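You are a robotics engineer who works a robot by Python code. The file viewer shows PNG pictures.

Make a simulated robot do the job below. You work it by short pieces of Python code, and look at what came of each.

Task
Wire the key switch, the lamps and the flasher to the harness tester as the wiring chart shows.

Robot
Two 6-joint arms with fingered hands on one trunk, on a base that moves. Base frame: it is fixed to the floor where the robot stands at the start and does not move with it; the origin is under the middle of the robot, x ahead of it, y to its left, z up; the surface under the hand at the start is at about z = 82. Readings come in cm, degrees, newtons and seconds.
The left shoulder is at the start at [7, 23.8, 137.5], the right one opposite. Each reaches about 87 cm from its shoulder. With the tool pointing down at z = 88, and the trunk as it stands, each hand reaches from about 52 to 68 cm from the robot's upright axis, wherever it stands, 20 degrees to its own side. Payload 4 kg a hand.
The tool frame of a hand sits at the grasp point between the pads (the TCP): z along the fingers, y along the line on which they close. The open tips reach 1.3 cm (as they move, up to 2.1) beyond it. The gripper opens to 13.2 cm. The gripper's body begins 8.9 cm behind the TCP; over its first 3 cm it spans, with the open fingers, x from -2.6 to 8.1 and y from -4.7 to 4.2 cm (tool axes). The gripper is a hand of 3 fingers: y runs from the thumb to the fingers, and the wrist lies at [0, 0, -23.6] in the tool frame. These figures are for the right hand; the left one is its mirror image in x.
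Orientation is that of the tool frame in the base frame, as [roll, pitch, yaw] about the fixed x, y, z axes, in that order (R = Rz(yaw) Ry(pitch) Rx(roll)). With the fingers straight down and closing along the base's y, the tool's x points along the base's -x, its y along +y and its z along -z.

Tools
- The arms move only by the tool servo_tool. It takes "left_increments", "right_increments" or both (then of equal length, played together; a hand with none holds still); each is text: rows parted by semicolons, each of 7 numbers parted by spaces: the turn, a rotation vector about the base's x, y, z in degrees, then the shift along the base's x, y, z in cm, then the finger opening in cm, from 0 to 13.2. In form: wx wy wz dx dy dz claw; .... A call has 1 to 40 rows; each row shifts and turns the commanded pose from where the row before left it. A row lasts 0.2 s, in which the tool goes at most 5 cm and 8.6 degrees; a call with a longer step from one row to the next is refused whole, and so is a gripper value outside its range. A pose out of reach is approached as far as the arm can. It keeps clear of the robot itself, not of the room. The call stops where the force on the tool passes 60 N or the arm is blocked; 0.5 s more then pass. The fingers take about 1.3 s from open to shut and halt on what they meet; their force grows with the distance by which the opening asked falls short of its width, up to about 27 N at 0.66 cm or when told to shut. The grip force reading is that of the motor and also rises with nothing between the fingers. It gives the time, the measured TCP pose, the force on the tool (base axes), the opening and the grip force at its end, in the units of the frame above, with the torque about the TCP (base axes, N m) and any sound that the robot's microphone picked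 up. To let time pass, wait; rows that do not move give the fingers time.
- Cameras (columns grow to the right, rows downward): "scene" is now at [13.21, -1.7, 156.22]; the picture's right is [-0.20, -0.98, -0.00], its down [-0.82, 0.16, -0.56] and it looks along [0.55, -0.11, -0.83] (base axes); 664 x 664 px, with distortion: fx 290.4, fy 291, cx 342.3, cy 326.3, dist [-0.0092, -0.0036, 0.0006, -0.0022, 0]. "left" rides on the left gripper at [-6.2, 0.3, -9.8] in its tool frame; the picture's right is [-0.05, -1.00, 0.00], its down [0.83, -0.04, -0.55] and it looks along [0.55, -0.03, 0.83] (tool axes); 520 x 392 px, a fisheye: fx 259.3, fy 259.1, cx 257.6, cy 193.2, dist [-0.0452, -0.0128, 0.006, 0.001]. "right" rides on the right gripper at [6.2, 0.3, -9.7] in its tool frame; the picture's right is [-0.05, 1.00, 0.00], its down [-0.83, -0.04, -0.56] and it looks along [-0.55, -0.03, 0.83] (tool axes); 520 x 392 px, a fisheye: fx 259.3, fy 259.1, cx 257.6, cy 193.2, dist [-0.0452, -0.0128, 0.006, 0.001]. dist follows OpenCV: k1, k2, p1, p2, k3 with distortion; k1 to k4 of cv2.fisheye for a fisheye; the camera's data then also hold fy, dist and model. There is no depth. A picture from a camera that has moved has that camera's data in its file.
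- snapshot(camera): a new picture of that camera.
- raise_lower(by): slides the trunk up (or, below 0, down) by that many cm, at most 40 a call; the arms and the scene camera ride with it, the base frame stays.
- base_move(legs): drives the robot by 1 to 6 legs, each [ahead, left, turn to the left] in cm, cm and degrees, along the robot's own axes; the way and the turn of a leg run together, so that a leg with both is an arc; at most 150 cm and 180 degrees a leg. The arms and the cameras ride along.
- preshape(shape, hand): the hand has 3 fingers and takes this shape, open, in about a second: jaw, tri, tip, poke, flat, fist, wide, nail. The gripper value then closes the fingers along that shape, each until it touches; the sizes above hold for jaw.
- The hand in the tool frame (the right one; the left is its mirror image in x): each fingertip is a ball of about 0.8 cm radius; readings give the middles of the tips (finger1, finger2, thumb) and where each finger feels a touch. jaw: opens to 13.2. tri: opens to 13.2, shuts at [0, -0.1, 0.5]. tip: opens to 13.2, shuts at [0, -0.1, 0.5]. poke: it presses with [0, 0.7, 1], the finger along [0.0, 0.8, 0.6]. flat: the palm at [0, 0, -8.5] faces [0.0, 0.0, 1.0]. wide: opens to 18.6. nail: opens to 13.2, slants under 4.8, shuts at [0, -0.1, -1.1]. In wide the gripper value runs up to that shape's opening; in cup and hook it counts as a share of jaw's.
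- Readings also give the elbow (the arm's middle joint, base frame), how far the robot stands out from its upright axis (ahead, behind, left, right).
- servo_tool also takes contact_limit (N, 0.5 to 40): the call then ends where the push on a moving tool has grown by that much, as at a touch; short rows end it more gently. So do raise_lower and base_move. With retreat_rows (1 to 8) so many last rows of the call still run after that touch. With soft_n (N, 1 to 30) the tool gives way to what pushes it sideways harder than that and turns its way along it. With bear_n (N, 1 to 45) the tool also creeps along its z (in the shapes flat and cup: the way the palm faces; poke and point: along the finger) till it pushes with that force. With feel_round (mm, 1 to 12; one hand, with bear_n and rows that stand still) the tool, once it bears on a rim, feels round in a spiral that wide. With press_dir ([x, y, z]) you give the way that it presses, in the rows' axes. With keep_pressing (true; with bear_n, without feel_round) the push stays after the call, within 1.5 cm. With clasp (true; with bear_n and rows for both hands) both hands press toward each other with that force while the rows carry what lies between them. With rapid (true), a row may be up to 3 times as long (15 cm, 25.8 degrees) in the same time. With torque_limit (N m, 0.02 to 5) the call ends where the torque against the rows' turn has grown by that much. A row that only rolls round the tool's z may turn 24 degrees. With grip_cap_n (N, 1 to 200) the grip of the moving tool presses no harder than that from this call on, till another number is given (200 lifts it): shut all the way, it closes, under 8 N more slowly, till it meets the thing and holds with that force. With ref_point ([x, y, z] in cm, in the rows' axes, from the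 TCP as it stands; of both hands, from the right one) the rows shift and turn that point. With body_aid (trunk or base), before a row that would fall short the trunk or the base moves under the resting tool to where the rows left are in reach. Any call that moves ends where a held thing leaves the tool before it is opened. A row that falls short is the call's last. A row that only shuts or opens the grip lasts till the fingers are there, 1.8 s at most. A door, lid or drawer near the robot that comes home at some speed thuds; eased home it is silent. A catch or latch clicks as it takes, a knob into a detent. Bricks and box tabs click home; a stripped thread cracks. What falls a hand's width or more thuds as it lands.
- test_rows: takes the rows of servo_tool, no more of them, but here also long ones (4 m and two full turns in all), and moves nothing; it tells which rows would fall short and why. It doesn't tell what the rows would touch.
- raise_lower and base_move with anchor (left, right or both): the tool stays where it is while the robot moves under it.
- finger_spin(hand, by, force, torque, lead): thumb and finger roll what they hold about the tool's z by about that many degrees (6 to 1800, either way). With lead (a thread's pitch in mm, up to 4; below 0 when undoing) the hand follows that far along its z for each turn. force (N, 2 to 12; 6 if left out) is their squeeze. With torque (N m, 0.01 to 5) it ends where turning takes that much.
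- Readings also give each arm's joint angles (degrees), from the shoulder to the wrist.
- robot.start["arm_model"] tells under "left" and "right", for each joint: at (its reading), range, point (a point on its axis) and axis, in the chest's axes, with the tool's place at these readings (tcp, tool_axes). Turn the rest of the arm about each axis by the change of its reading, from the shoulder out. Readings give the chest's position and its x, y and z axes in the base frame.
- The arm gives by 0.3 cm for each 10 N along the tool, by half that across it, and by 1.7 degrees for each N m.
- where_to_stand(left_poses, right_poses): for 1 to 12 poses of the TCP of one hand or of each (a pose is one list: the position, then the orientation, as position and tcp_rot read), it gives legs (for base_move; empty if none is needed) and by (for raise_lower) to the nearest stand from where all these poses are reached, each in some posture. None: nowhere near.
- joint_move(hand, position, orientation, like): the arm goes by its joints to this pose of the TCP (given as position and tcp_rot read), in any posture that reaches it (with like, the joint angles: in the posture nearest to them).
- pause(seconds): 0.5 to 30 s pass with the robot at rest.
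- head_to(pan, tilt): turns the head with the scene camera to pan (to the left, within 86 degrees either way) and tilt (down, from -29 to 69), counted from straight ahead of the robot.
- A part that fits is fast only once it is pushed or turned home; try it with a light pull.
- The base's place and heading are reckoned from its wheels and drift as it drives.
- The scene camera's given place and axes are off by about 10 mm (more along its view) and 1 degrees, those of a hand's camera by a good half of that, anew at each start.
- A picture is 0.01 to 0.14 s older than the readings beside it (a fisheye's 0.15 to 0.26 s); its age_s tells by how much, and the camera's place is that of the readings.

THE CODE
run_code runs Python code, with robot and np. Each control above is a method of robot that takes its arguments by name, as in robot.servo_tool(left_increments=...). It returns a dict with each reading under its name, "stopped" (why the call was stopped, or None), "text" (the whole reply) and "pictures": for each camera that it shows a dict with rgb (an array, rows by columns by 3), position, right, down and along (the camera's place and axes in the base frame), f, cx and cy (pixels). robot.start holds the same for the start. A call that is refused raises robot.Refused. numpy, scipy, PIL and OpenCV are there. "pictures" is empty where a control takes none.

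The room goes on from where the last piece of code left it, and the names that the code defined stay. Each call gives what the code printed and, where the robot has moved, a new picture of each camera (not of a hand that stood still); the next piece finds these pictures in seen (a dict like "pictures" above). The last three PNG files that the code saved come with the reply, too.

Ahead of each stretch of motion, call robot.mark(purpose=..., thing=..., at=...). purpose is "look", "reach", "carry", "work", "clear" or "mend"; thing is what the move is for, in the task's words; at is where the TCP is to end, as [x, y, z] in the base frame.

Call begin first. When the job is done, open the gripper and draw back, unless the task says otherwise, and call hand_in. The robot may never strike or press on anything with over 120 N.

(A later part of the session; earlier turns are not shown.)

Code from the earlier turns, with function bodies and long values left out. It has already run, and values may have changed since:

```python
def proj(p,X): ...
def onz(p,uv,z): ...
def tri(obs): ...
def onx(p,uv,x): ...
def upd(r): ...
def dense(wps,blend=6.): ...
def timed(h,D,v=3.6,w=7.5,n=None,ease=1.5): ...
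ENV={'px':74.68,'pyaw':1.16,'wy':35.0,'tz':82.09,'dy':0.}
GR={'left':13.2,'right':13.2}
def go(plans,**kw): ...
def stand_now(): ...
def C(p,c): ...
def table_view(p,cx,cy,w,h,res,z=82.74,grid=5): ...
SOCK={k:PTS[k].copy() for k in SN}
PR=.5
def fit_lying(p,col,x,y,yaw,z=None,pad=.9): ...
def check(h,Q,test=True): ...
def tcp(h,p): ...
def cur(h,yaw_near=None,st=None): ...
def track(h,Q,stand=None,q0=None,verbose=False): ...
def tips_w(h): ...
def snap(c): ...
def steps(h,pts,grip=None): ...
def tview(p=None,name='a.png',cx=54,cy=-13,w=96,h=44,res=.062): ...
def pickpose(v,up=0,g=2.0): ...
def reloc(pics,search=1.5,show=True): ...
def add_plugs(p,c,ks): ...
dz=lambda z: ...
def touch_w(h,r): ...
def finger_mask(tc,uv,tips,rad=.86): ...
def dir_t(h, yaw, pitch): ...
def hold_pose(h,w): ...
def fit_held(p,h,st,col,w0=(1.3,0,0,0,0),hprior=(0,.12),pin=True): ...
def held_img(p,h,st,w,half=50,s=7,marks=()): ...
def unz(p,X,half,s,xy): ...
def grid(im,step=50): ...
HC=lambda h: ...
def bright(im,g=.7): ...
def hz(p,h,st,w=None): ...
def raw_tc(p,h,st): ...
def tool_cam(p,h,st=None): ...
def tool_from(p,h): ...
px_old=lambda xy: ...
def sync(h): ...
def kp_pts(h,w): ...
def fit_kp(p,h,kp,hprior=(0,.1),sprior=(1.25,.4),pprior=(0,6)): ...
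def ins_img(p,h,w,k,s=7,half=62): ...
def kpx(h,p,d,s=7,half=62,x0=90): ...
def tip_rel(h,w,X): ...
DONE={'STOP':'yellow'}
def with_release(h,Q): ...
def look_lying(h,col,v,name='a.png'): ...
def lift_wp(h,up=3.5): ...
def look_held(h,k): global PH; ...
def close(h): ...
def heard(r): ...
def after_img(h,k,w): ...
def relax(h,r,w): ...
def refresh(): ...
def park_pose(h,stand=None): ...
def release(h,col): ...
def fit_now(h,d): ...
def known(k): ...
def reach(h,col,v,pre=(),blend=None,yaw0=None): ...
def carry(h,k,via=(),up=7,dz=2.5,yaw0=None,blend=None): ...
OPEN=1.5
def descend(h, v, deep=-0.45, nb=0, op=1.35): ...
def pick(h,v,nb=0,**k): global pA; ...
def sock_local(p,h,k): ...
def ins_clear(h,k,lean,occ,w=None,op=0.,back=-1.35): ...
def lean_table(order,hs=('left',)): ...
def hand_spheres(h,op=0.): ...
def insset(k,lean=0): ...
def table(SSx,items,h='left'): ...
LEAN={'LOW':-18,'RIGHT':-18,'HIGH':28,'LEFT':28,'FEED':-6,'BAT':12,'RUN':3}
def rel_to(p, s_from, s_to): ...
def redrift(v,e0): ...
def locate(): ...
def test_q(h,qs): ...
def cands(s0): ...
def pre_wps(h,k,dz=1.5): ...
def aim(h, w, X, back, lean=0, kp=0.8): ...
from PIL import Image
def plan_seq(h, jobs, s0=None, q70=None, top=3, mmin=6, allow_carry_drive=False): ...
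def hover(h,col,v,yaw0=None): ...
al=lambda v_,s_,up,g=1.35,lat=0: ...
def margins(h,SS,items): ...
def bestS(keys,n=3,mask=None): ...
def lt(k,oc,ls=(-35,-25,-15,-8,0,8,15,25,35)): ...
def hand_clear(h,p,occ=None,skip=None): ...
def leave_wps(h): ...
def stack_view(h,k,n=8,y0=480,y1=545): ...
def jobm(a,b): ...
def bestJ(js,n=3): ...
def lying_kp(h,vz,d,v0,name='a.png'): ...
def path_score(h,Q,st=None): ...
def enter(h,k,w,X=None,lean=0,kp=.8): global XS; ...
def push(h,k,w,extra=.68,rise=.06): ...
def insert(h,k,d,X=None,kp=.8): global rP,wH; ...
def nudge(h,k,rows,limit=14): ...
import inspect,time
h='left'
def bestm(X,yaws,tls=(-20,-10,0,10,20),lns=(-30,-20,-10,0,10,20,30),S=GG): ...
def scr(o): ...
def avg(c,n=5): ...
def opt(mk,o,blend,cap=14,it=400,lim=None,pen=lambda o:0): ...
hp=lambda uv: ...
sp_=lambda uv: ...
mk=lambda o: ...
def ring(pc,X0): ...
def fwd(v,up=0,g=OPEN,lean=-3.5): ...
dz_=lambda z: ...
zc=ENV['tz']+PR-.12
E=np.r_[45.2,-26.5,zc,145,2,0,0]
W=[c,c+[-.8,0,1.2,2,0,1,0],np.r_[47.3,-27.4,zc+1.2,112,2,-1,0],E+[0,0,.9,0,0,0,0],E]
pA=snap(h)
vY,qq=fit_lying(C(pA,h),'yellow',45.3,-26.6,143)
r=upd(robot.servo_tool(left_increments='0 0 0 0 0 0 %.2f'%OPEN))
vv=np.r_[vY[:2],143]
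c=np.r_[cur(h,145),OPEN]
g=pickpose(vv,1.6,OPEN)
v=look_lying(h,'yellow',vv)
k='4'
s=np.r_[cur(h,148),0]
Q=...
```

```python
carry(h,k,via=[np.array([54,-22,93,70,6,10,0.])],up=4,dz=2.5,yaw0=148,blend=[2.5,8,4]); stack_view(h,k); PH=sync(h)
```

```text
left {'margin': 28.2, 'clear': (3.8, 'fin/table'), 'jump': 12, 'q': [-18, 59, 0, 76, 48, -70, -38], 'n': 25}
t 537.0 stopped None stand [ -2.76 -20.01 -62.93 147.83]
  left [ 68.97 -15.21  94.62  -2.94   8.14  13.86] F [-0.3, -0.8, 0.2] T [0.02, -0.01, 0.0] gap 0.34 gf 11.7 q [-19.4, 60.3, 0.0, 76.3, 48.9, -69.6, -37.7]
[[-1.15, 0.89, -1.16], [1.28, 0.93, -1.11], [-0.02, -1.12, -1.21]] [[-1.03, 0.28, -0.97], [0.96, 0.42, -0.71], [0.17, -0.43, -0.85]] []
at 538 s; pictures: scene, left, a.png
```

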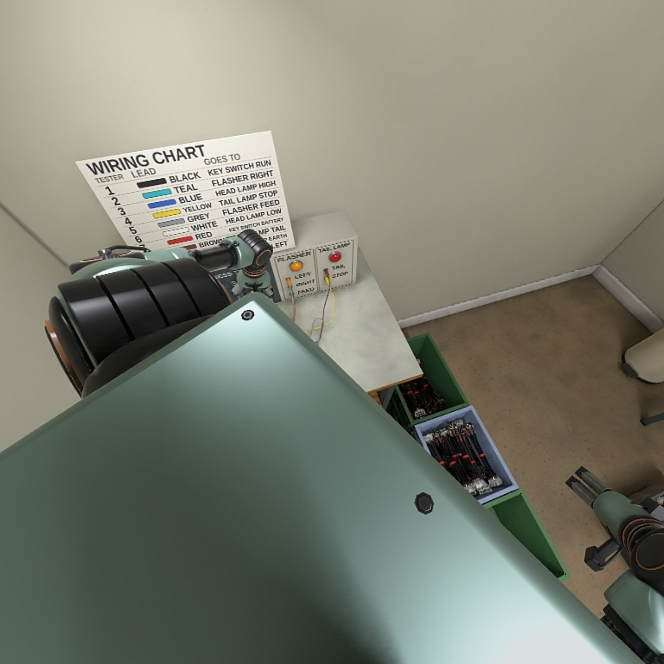

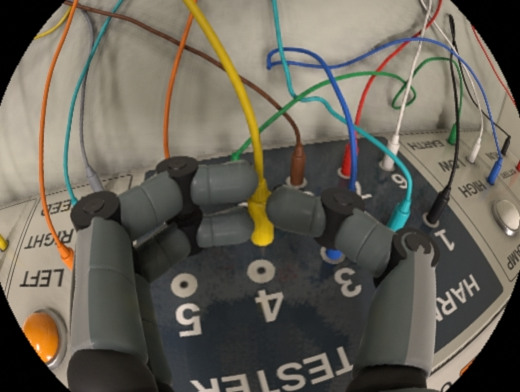

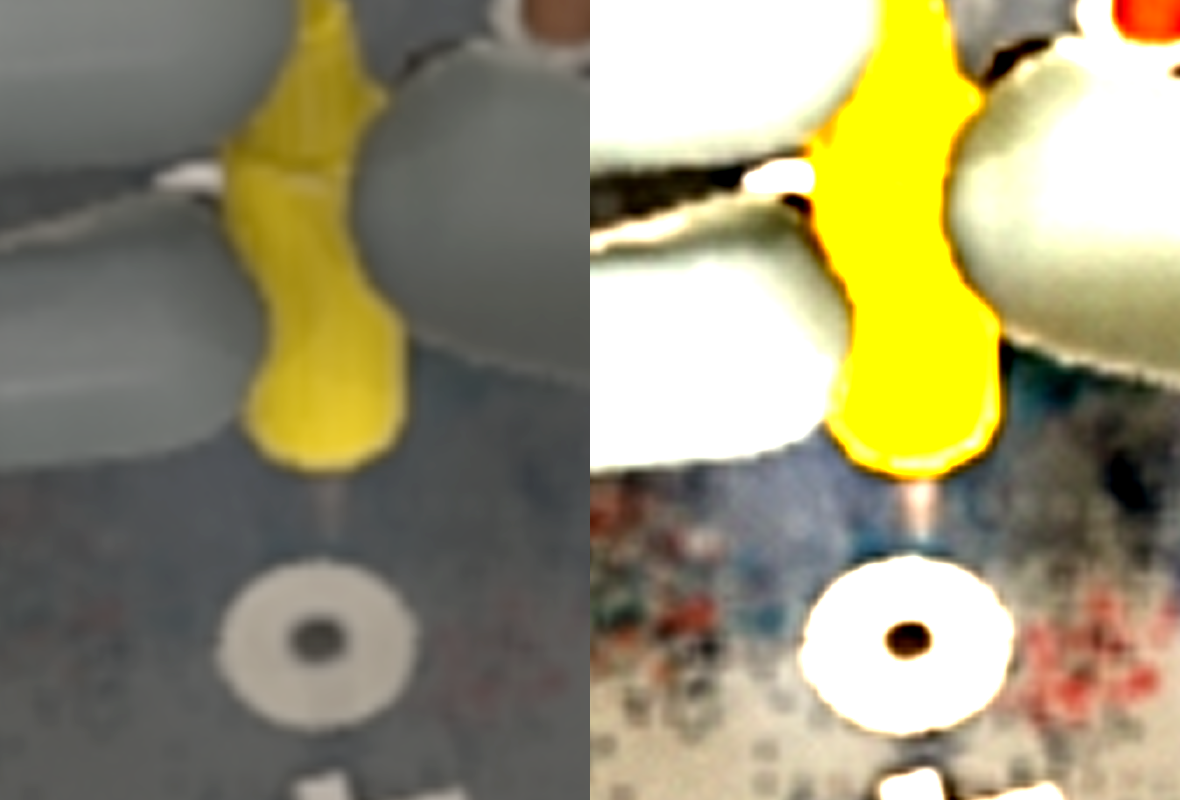

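```python
d=dict(tip=(328,546),front=(326,471),neck=(309,168)); w=fit_now(h,d); X=sock_local(PH,h,k); print(X,SOCK[k],tip_rel(h,w,X))
print(ins_clear(h,k,LEAN[k],list(DONE),w=w,op=0),ins_clear(h,k,LEAN[k],list(DONE),w=w,op=.7),ring(C(PH,h),X))
Image.fromarray(np.hstack([ins_img(PH,h,None,k)[:800,140:730],ins_img(PH,h,w,k)[:800,140:730]])).save('a.png')
```

```text
hold [ 1.08 -0.05  0.17  5.26  4.72] res [ 0.33 -0.59 -0.48  0.82  0.38 -0.3  -0.1  -0.28  0.79  0.53]
panel shift [ 0.32 -0.03  0.06] ['4', '5'] rms 0.6
[ 74.7  -15.15  94.94] [ 74.38 -15.12  94.88] [-1.91  0.06  0.19]
((1.0471771188027126, '3'), 0.387782306635045) ((0.7555055196501786, '3'), 0.387782306635045) (array([ 74.7 , -15.15,  94.95]), np.float64(0.7990902437622082), np.float64(0.00958475223258152))
at 538 s; pictures: a.png
```

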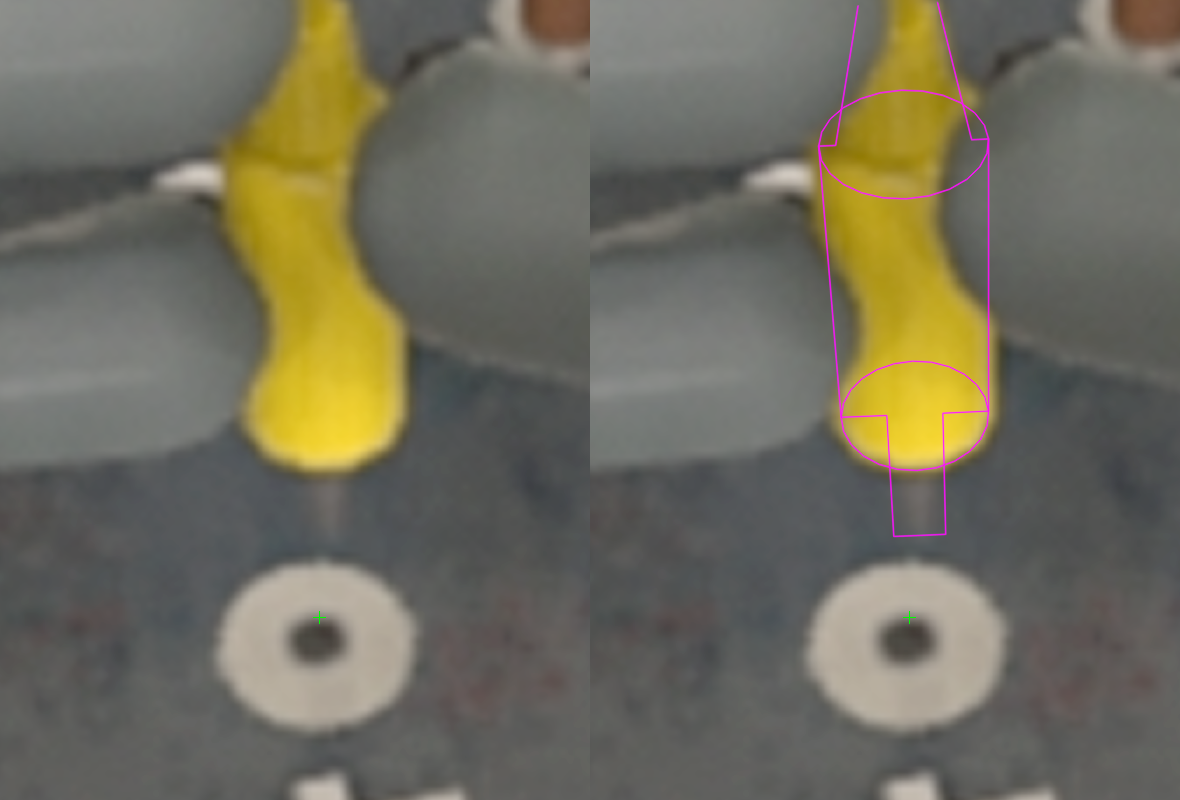

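```python
pc=C(PH,h); X=onx(pc,proj(pc,X),74.84); print(X); ok=insert(h,k,d,X=X,kp=.6)
```

```text
[ 74.84 -15.13  94.86]
hold [ 1.08 -0.05  0.17  5.26  4.72] res [ 0.33 -0.59 -0.48  0.82  0.38 -0.3  -0.1  -0.28  0.79  0.53]
tip rel [-2.05  0.04  0.27]
t 540.4 stopped None stand [ -2.89 -19.82 -62.92 147.84]
  left [ 71.28 -14.91  94.54  -4.62   5.36  13.84] F [-4.2, 0.5, 0.0] T [0.03, -0.08, 0.0] gap 0.28 gf 15.9 q [-10.3, 57.2, 0.0, 66.1, 48.4, -72.2, -48.8]
entered [ 0.34  0.07 -0.1 ] []
t 541.9 stopped None stand [ -3.43 -19.92 -62.92 147.77]
  left [ 72.26 -15.02  94.62  -4.5    5.04  13.75] F [-18.9, 0.4, 1.2] T [-0.05, -0.08, 0.05] gap 0.2 gf 24.9 q [-5.8, 55.7, 0.0, 60.9, 46.9, -72.8, -52.8]
pushed [1.34 0.1  0.01] ['heard: snap'] [[-1.15, 0.89, -1.16], [1.28, 0.93, -1.11], [0.01, -1.03, -1.22]]
t 542.7 stopped None stand [ -2.83 -19.88 -62.94 147.78]
  left [ 72.24 -15.03  94.63  -4.42   5.36  13.84] F [-3.8, -0.5, 1.2] T [-0.02, -0.01, 0.03] gap 0.19 gf 25.1 q [-7.8, 56.6, 0.0, 63.3, 47.6, -72.5, -51.0]
relaxed [1.24 0.04 0.08] []
SEATED
at 543 s; pictures: scene, left, a.png
```

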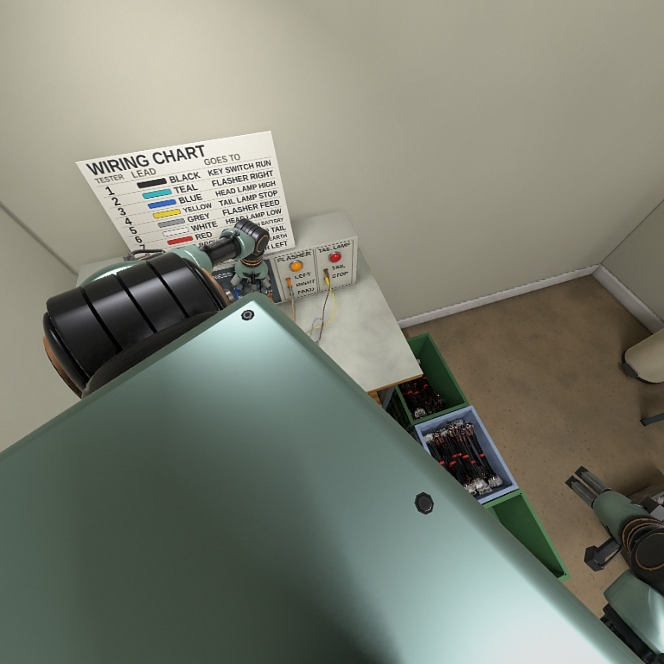

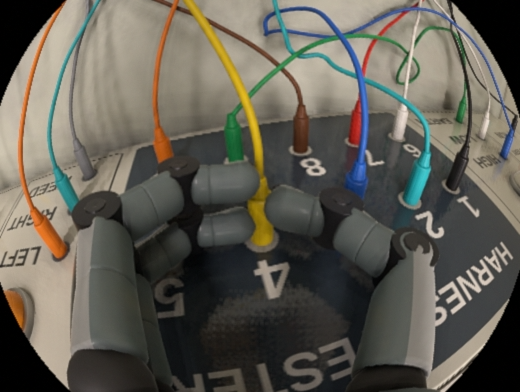

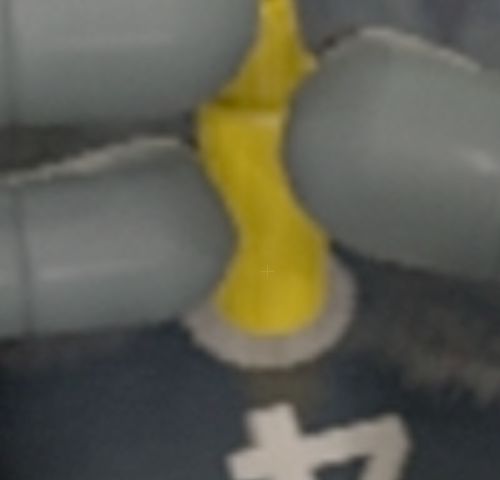

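```python
release(h,'yellow'); S2=np.array(stand_now())
lw=leave_wps(h); s=np.r_[cur(h,0),GR[h]]
g=np.r_[46,-33.6,90,28,0,2,1.2]
via=np.array([55,-25,99,10,3,5,OPEN])
Q=timed(h,dense([s]+lw+[via,g],[1.5,4,8]),v=3.6); print(track(h,Q),path_score(h,Q)); assert check(h,Q)
robot.mark(purpose='reach',thing='grey lead',at=tcp(h,g-[0,0,7.7,0,0,0,0]).tolist())
r=go({h:Q}); pH=avg(h,4); sync(h)
im,f_=table_view(C(pH,'left'),50,-34,30,28,0.03,z=82.3); Image.fromarray(bright(im)).save('a.png')
```

```text
released [[-1.14, 1.69, -1.14], [1.2, 1.68, -1.08], [0.03, -1.77, -1.23]] []
{'margin': 27.9, 'clear': (0.3, 'palm-/panel'), 'jump': 12, 'q': [-12, 26, 0, 97, 25, -86, 4], 'n': 12} 27.90494216384252
left {'margin': 27.9, 'clear': (0.3, 'palm-/panel'), 'jump': 12, 'q': [-12, 26, 0, 97, 25, -86, 4], 'n': 12}
t 546.8 stopped None stand [ -2.84 -19.83 -62.93 147.76]
  left [ 45.77 -33.44  89.94  28.09  -0.2    1.9 ] F [-0.8, 0.3, 0.1] T [-0.05, 0.02, 0.02] gap 1.2 gf 0.0 q [-12.9, 26.3, 0.0, 97.8, 26.1, -85.9, 4.5]
at 547 s; pictures: scene, left, a.png
```

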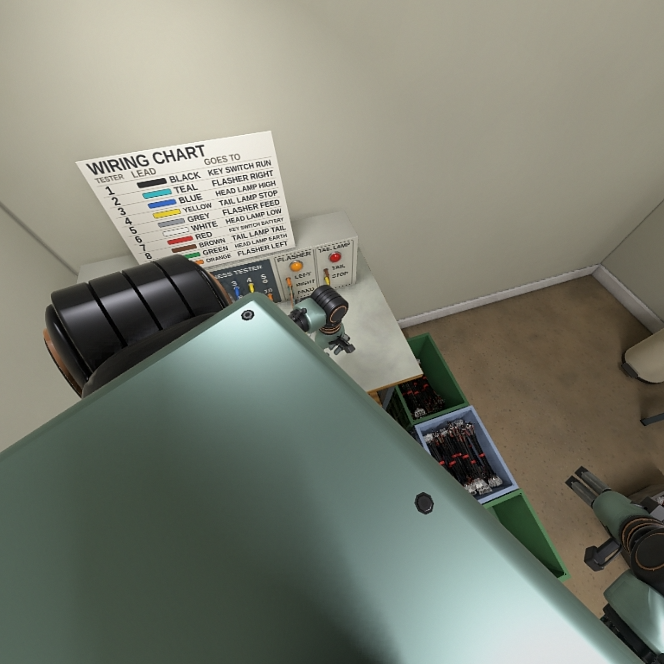

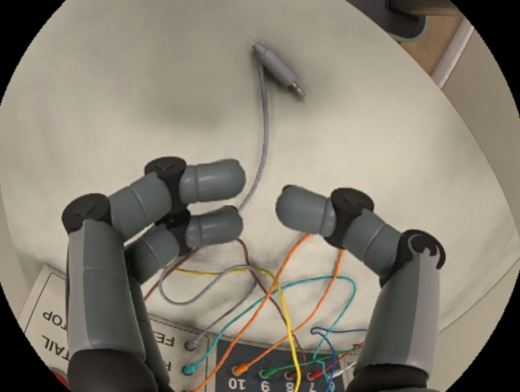

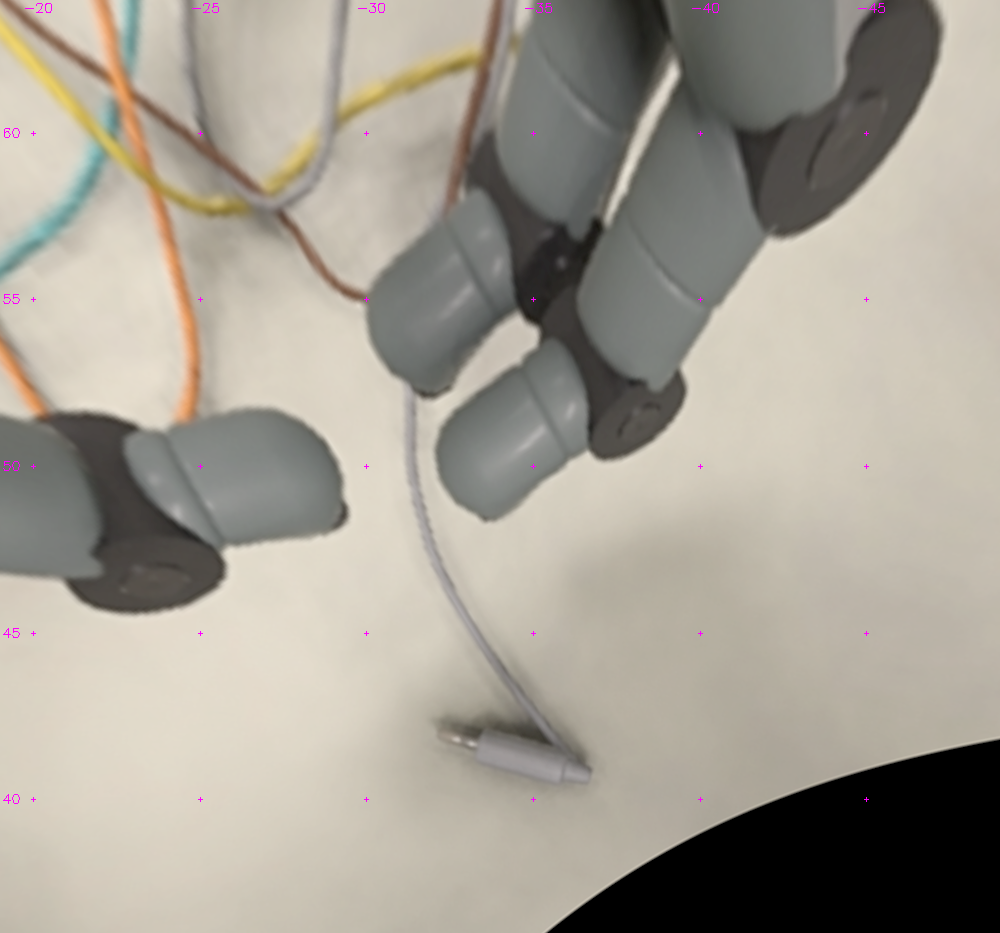

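```python
g=np.r_[45.4,-33.05,84.6,34,0,4,1.0]; s=np.r_[cur(h,28),GR[h]]
Q=timed(h,dense([s,g]),v=2.5); assert check(h,Q); robot.mark(purpose='reach',thing='grey lead',at=tcp(h,g-[0,0,2.35,0,0,0,0]).tolist())
r=go({h:Q}); pH2=avg(h,4); sync(h)
ims=[]
for p_ in (pH,pH2):
    im,f_=table_view(C(p_,'left'),44.5,-33.5,9,10,0.016,z=82.2,grid=1); ims.append(bright(im))
Image.fromarray(np.hstack(ims)).save('a.png')
```

```text
left {'margin': 29.5, 'clear': (5.1, 'fin/table'), 'jump': 5, 'q': [-9, 21, 0, 85, 22, -81, 5], 'n': 4}
t 548.1 stopped None stand [ -2.91 -19.87 -62.92 147.76]
  left [ 45.25 -33.15  84.68  34.3    0.     4.3 ] F [0.2, -0.2, -0.5] T [-0.02, -0.02, -0.03] gap 1.09 gf 0.1 q [-9.7, 21.2, 0.0, 86.2, 21.8, -80.8, 5.7]
at 548 s; pictures: scene, left, a.png
```

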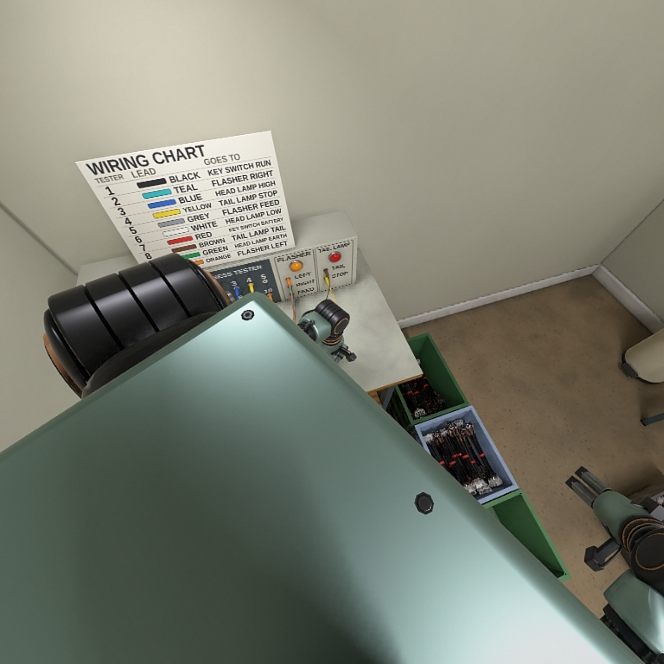

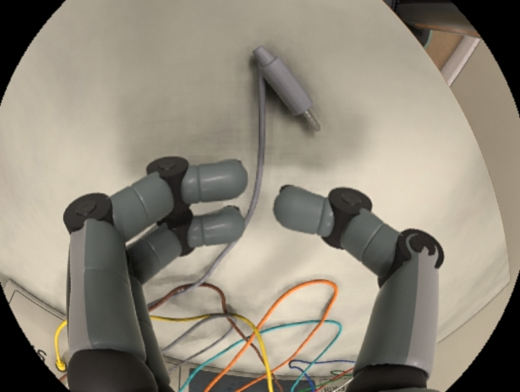

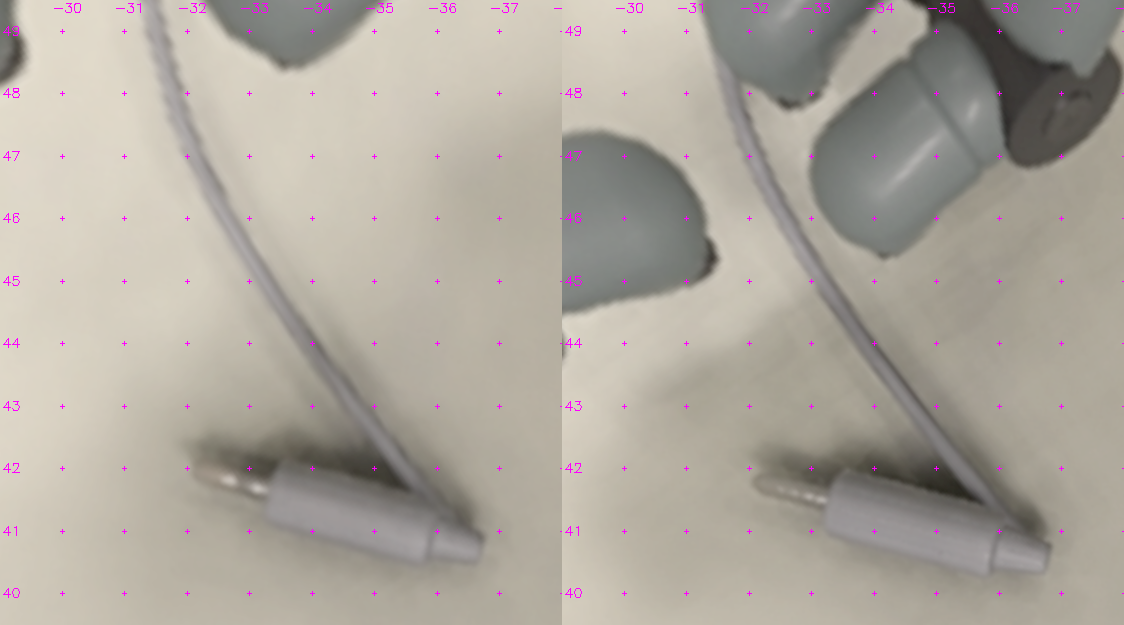

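```python
G_=np.r_[45.3,-33.07,82.25,33.5,0,4,1.0]; dz_=lambda z:G_+[0,0,z,0,0,0,0]
Q=steps(h,[dz_(z) for z in (1.7,1.0,.4,0,-.2,-.3,-.3)]); r=go({h:Q}); sync(h); print(cur(h,33)-G_[:6],tips_w(h)[:,2],touch_w(h,r))
if r[h+'_force'][2]<13:
    r=upd(robot.servo_tool(left_increments='0 0 0 0 0 0 0;0 0 0 0 0 0 0',grip_cap_n=6)); GR[h]=0; sync(h); print(r[h+'_fingertips'],r[h+'_force'],touch_w(h,r))
pA=snap(h); Image.fromarray(bright(pA['rgb'][20:320,110:410])).resize((900,900),Image.BICUBIC).save('a.png')
```

```text
t 550.0 stopped None stand [ -2.9  -19.83 -62.92 147.74]
  left [ 45.35 -33.18  82.14  33.21   0.1    3.9 ] F [0.0, 0.1, 5.9] T [-0.07, -0.04, -0.02] gap 1.02 gf 0.0 q [-8.0, 19.4, 0.0, 79.9, 20.3, -76.4, 2.6]
[ 0.32 -0.03 -0.2  -0.16  0.1  -0.1 ] [82.73 82.69 82.91] [[45.05, -34.93, 82.0], [47.08, -33.71, 82.13], None]
[[-1.21, 0.38, -1.09], [1.25, 0.3, -1.11], [-0.02, -0.65, -1.27]] [-0.2, -1.0, 4.8] [[44.63, -34.11, 81.97], [46.6, -32.92, 82.09], None]
at 551 s; pictures: scene, left, a.png
```

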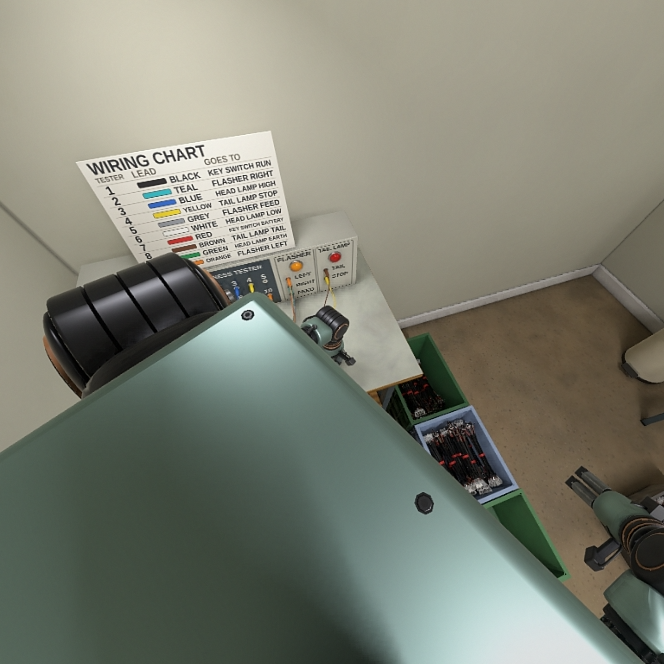

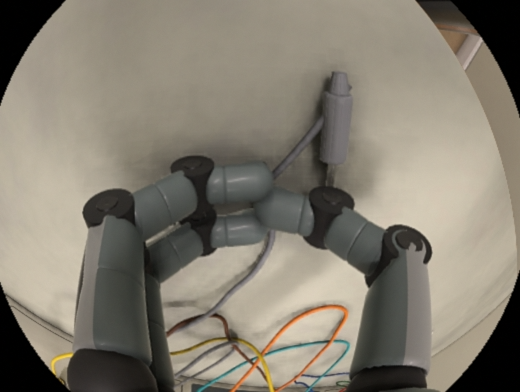

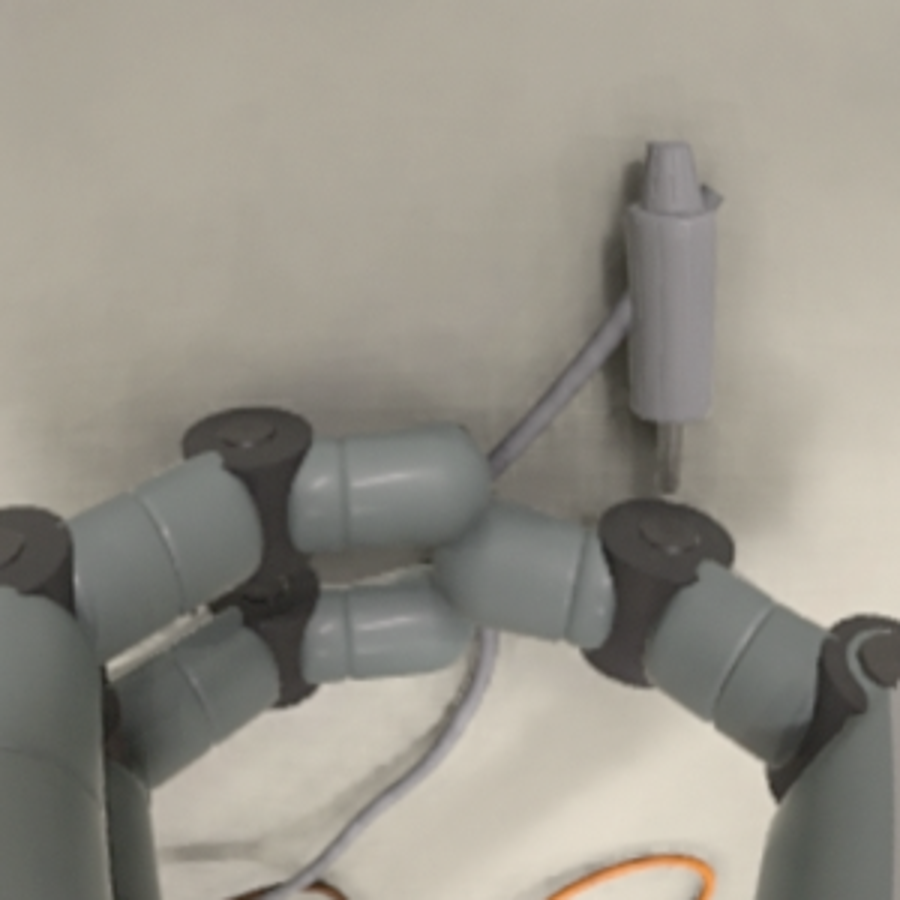

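```python
pA=avg(h,4); Image.fromarray(bright(pA['rgb'][50:210,250:390])).resize((840,960),Image.BICUBIC).save('a.png')
pc=C(pA,h); print([np.round(onz(pc,uv,82.5),1) for uv in ((340,72),(338,95),(333,163),(331,185))],pc['position'])
```

```text
[array([ 39.7, -34.2,  82.5]), array([ 40.4, -33.7,  82.5]), array([ 42.5, -32. ,  82.5]), array([ 43.3, -31.3,  82.5])] [ 41.01 -37.38  90.91]
at 552 s; pictures: a.png
```

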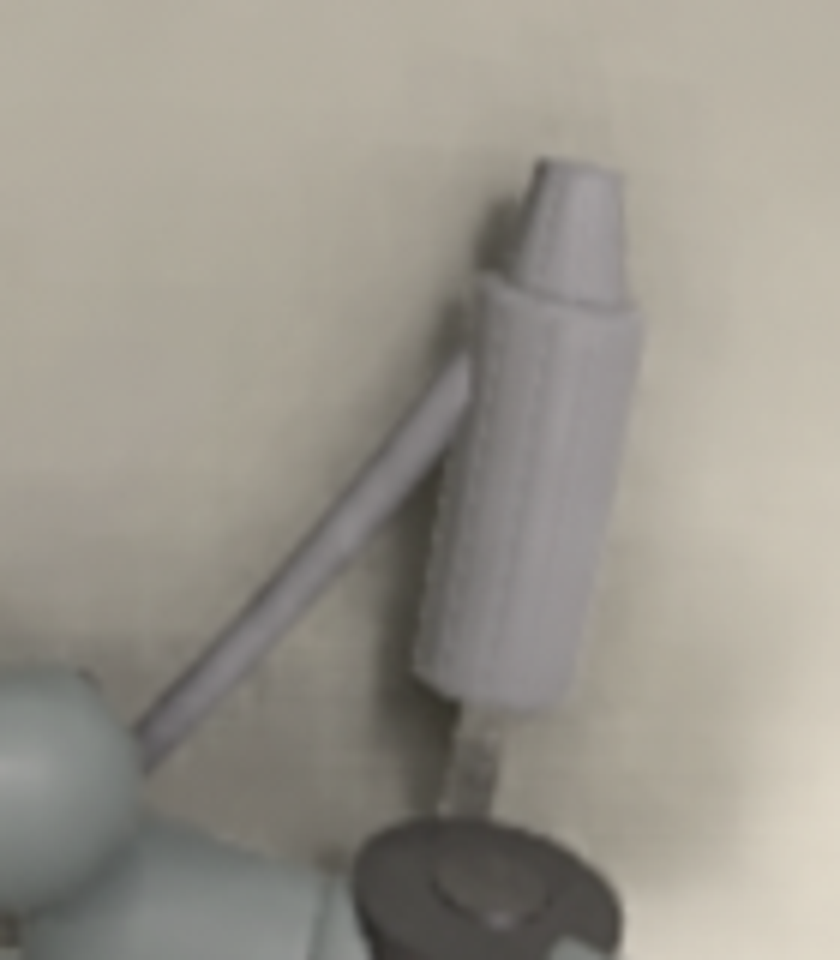

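```python
c=np.r_[cur(h,33),0]; W=[c,c+[0,0,3,0,0,0,0],np.r_[44.3,-37,91,35,4,2,0],np.r_[43.7,-41.7,92.7,36,6,0,0]]
Q=timed(h,dense(W,[1.5,3]),v=1.6); assert check(h,Q); robot.mark(purpose='carry',thing='grey lead',at=tcp(h,np.r_[47,-36.5,83.3,38,4,0,0]).tolist())
r=go({h:Q}); print(r[h+'_fingertips'],r.get(h+'_touch')); time.sleep(.4); pH=snap(h); sH=snap('scene'); sync(h)
Image.fromarray(bright(pH['rgb'][0:300,110:410])).resize((900,900),Image.BICUBIC).save('a.png')
Image.fromarray(bright(sH['rgb'][290:400,290:400])).resize((880,880),Image.BICUBIC).save('b.png')
```

```text
left {'margin': 19.3, 'clear': (3.1, 'fin/table'), 'jump': 4, 'q': [-2, 10, 0, 96, 4, -96, 9], 'n': 11}
t 554.2 stopped None stand [ -2.85 -20.01 -62.92 147.82]
  left [ 43.24 -41.66  92.59  35.97   5.8   -0.3 ] F [0.9, 0.3, -0.3] T [-0.04, 0.0, 0.0] gap 0.0 gf 6.4 q [-2.8, 10.1, 0.0, 97.5, 4.2, -95.3, 9.7]
[[-1.21, 0.38, -1.09], [1.19, 0.4, -1.11], [-0.03, -0.59, -1.2]] None
at 555 s; pictures: scene, left, a.png, b.png
```

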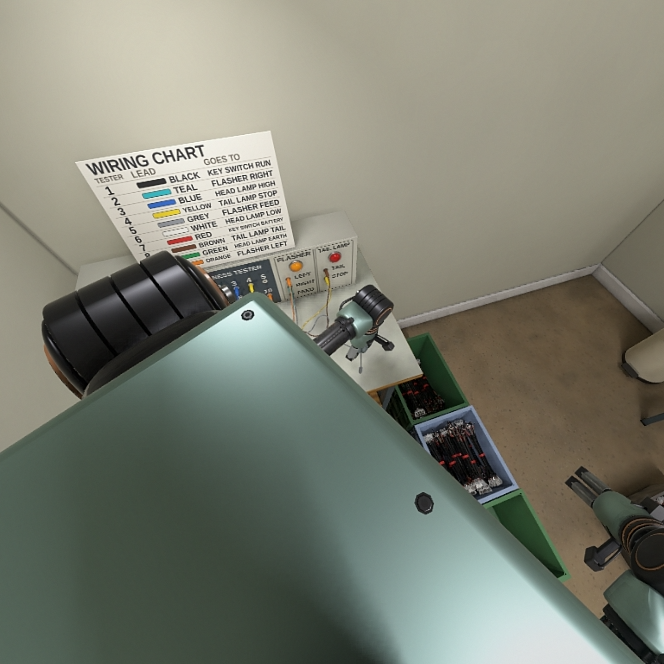

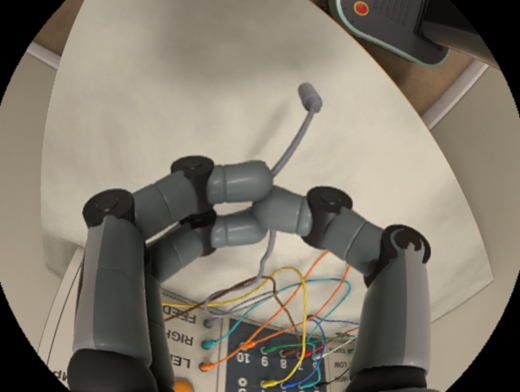

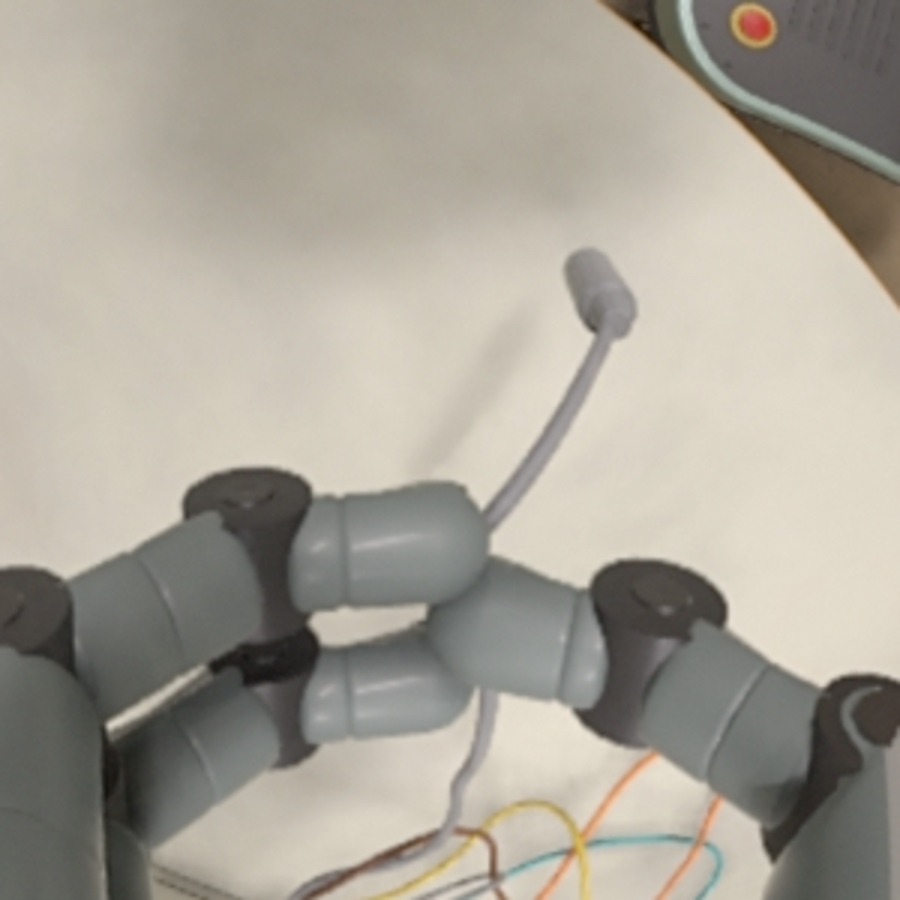

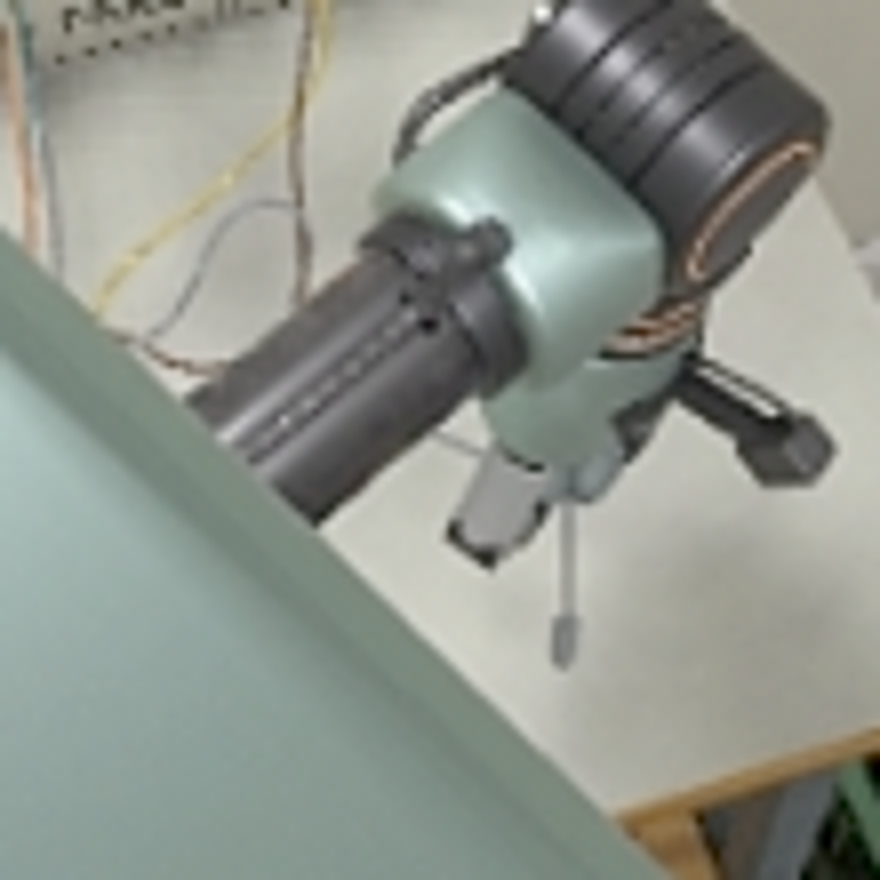

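```python
pc=C(pH,h); sc_=C(sH,'scene'); hp=lambda uv:np.array([110,0])+(np.array(uv)+.5)/3-.5; sp_=lambda uv:np.array([290,290])+(np.array(uv)+.5)/8-.5
for nm,a_,b_ in [('tail',(618,322),(568,612)),('front',(588,270),(562,660))]: print(nm,tri([(pc,hp(a_)),(sc_,sp_(b_))]))
print(cur(h,33),pc['position'])
for uv in ((618,322),(588,270)): print([np.round(onz(pc,hp(uv),z),1).tolist() for z in (85,86,87,88,89,90)])
```

```text
tail (array([ 39.73, -41.26,  88.71]), [array([ 0.2, -0.9]), array([-0.1, -0.1])])
front (array([ 39.71, -41.11,  84.81]), [array([ 0.6, -2.9]), array([-0.5, -0.5])])
[ 43.55 -41.64  92.61  36.01   5.87  -0.29] [ 38.08 -46.15 100.85]
[[40.3, -39.7, 85.0], [40.2, -40.1, 86.0], [40.0, -40.5, 87.0], [39.9, -40.9, 88.0], [39.7, -41.4, 89.0], [39.6, -41.8, 90.0]]
[[39.9, -41.1, 85.0], [39.8, -41.4, 86.0], [39.6, -41.7, 87.0], [39.5, -42.0, 88.0], [39.4, -42.3, 89.0], [39.3, -42.7, 90.0]]
at 555 s; pictures: none, as the robot has not moved
```

```python
c=np.r_[cur(h,33),0]; W=[c,np.r_[45.6,-43,90.4,36,6,0,0],np.r_[46.6,-40,88.7,37,5,0,0],np.r_[47.2,-37.9,86.2,39,4,1,0],np.r_[47.8,-36.6,83.2,41,2,2,0]]
Q=timed(h,dense(W,[.8,2,2]),v=1.2); assert check(h,Q); robot.mark(purpose='carry',thing='grey lead',at=tcp(h,W[-1]).tolist())
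r=go({h:Q}); pH=snap(h); sync(h)
im,f_=table_view(C(pH,'left'),45,-38,20,20,0.022,z=82.4,grid=2); Image.fromarray(bright(im)).save('a.png')
```

```text
left {'margin': 20.4, 'clear': (3.8, 'fin/table'), 'jump': 3, 'q': [-2, 18, 0, 76, 17, -77, 10], 'n': 13}
t 557.5 stopped None stand [ -2.8  -20.   -62.92 147.82]
  left [ 47.64 -36.65  83.21  40.78   2.2    2.2 ] F [-1.2, 0.0, -0.3] T [0.0, 0.0, 0.0] gap 0.0 gf 5.9 q [-2.2, 18.1, 0.0, 76.6, 16.8, -77.5, 9.9]
at 558 s; pictures: scene, left, a.png
```

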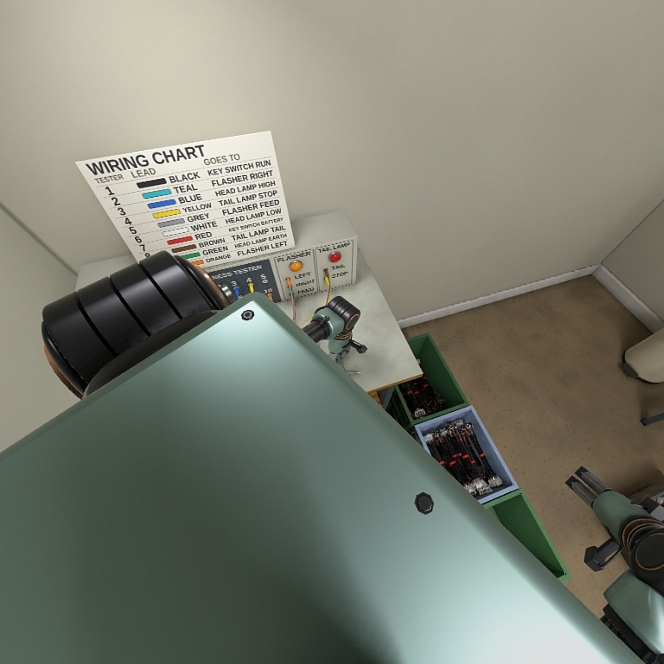

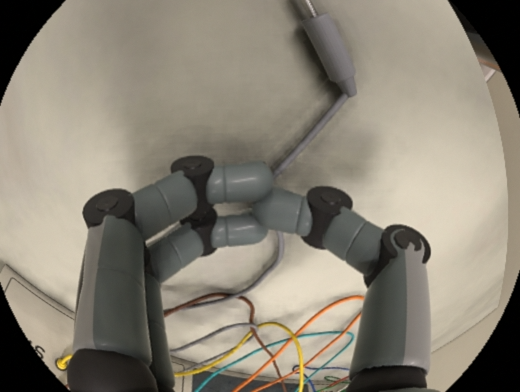

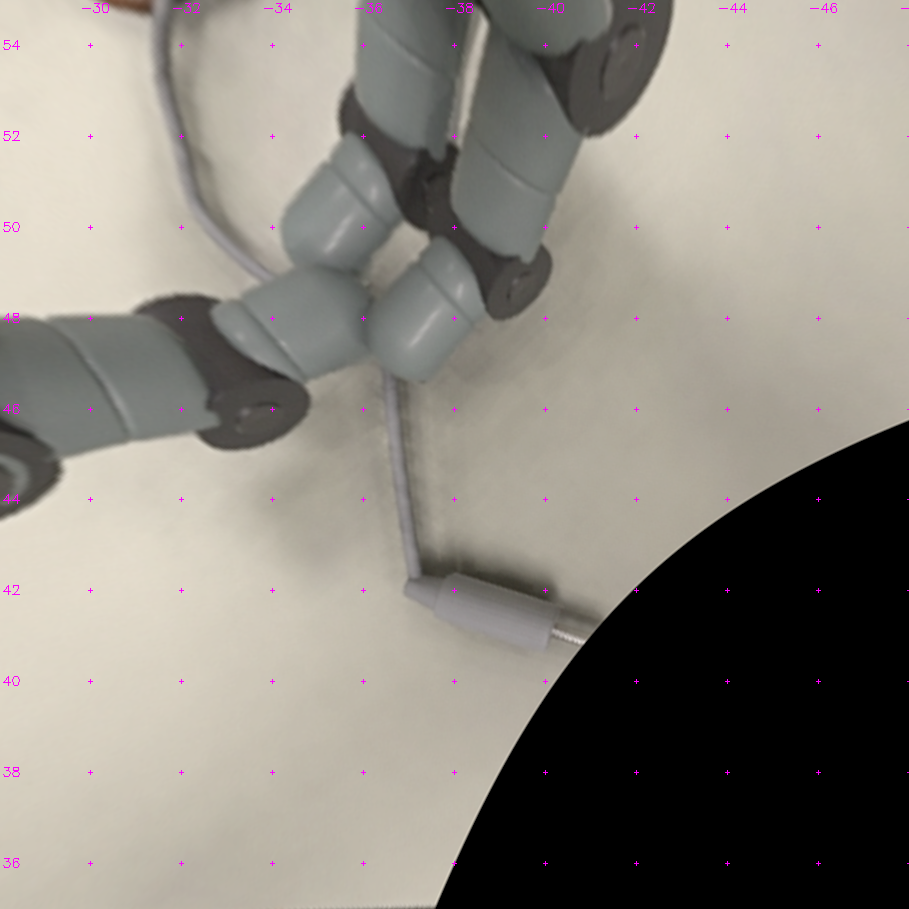

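```python
robot.mark(purpose='clear',thing='grey lead',at=tcp(h,np.r_[cur(h,40),0]+[0,0,3,0,0,0,0]).tolist())
r=upd(robot.servo_tool(left_increments='0 0 0 0 0 0 1.7')); GR[h]=1.7; time.sleep(.6); pH=snap(h); sync(h)
im,f_=table_view(C(pH,'left'),45,-38,20,20,0.022,z=82.4,grid=2); Image.fromarray(bright(im)).save('a.png'); tview(name='b.png',cx=45,cy=-40,w=24,h=24,res=.03);
```

```text
at 560 s; pictures: scene, left, a.png, b.png
```

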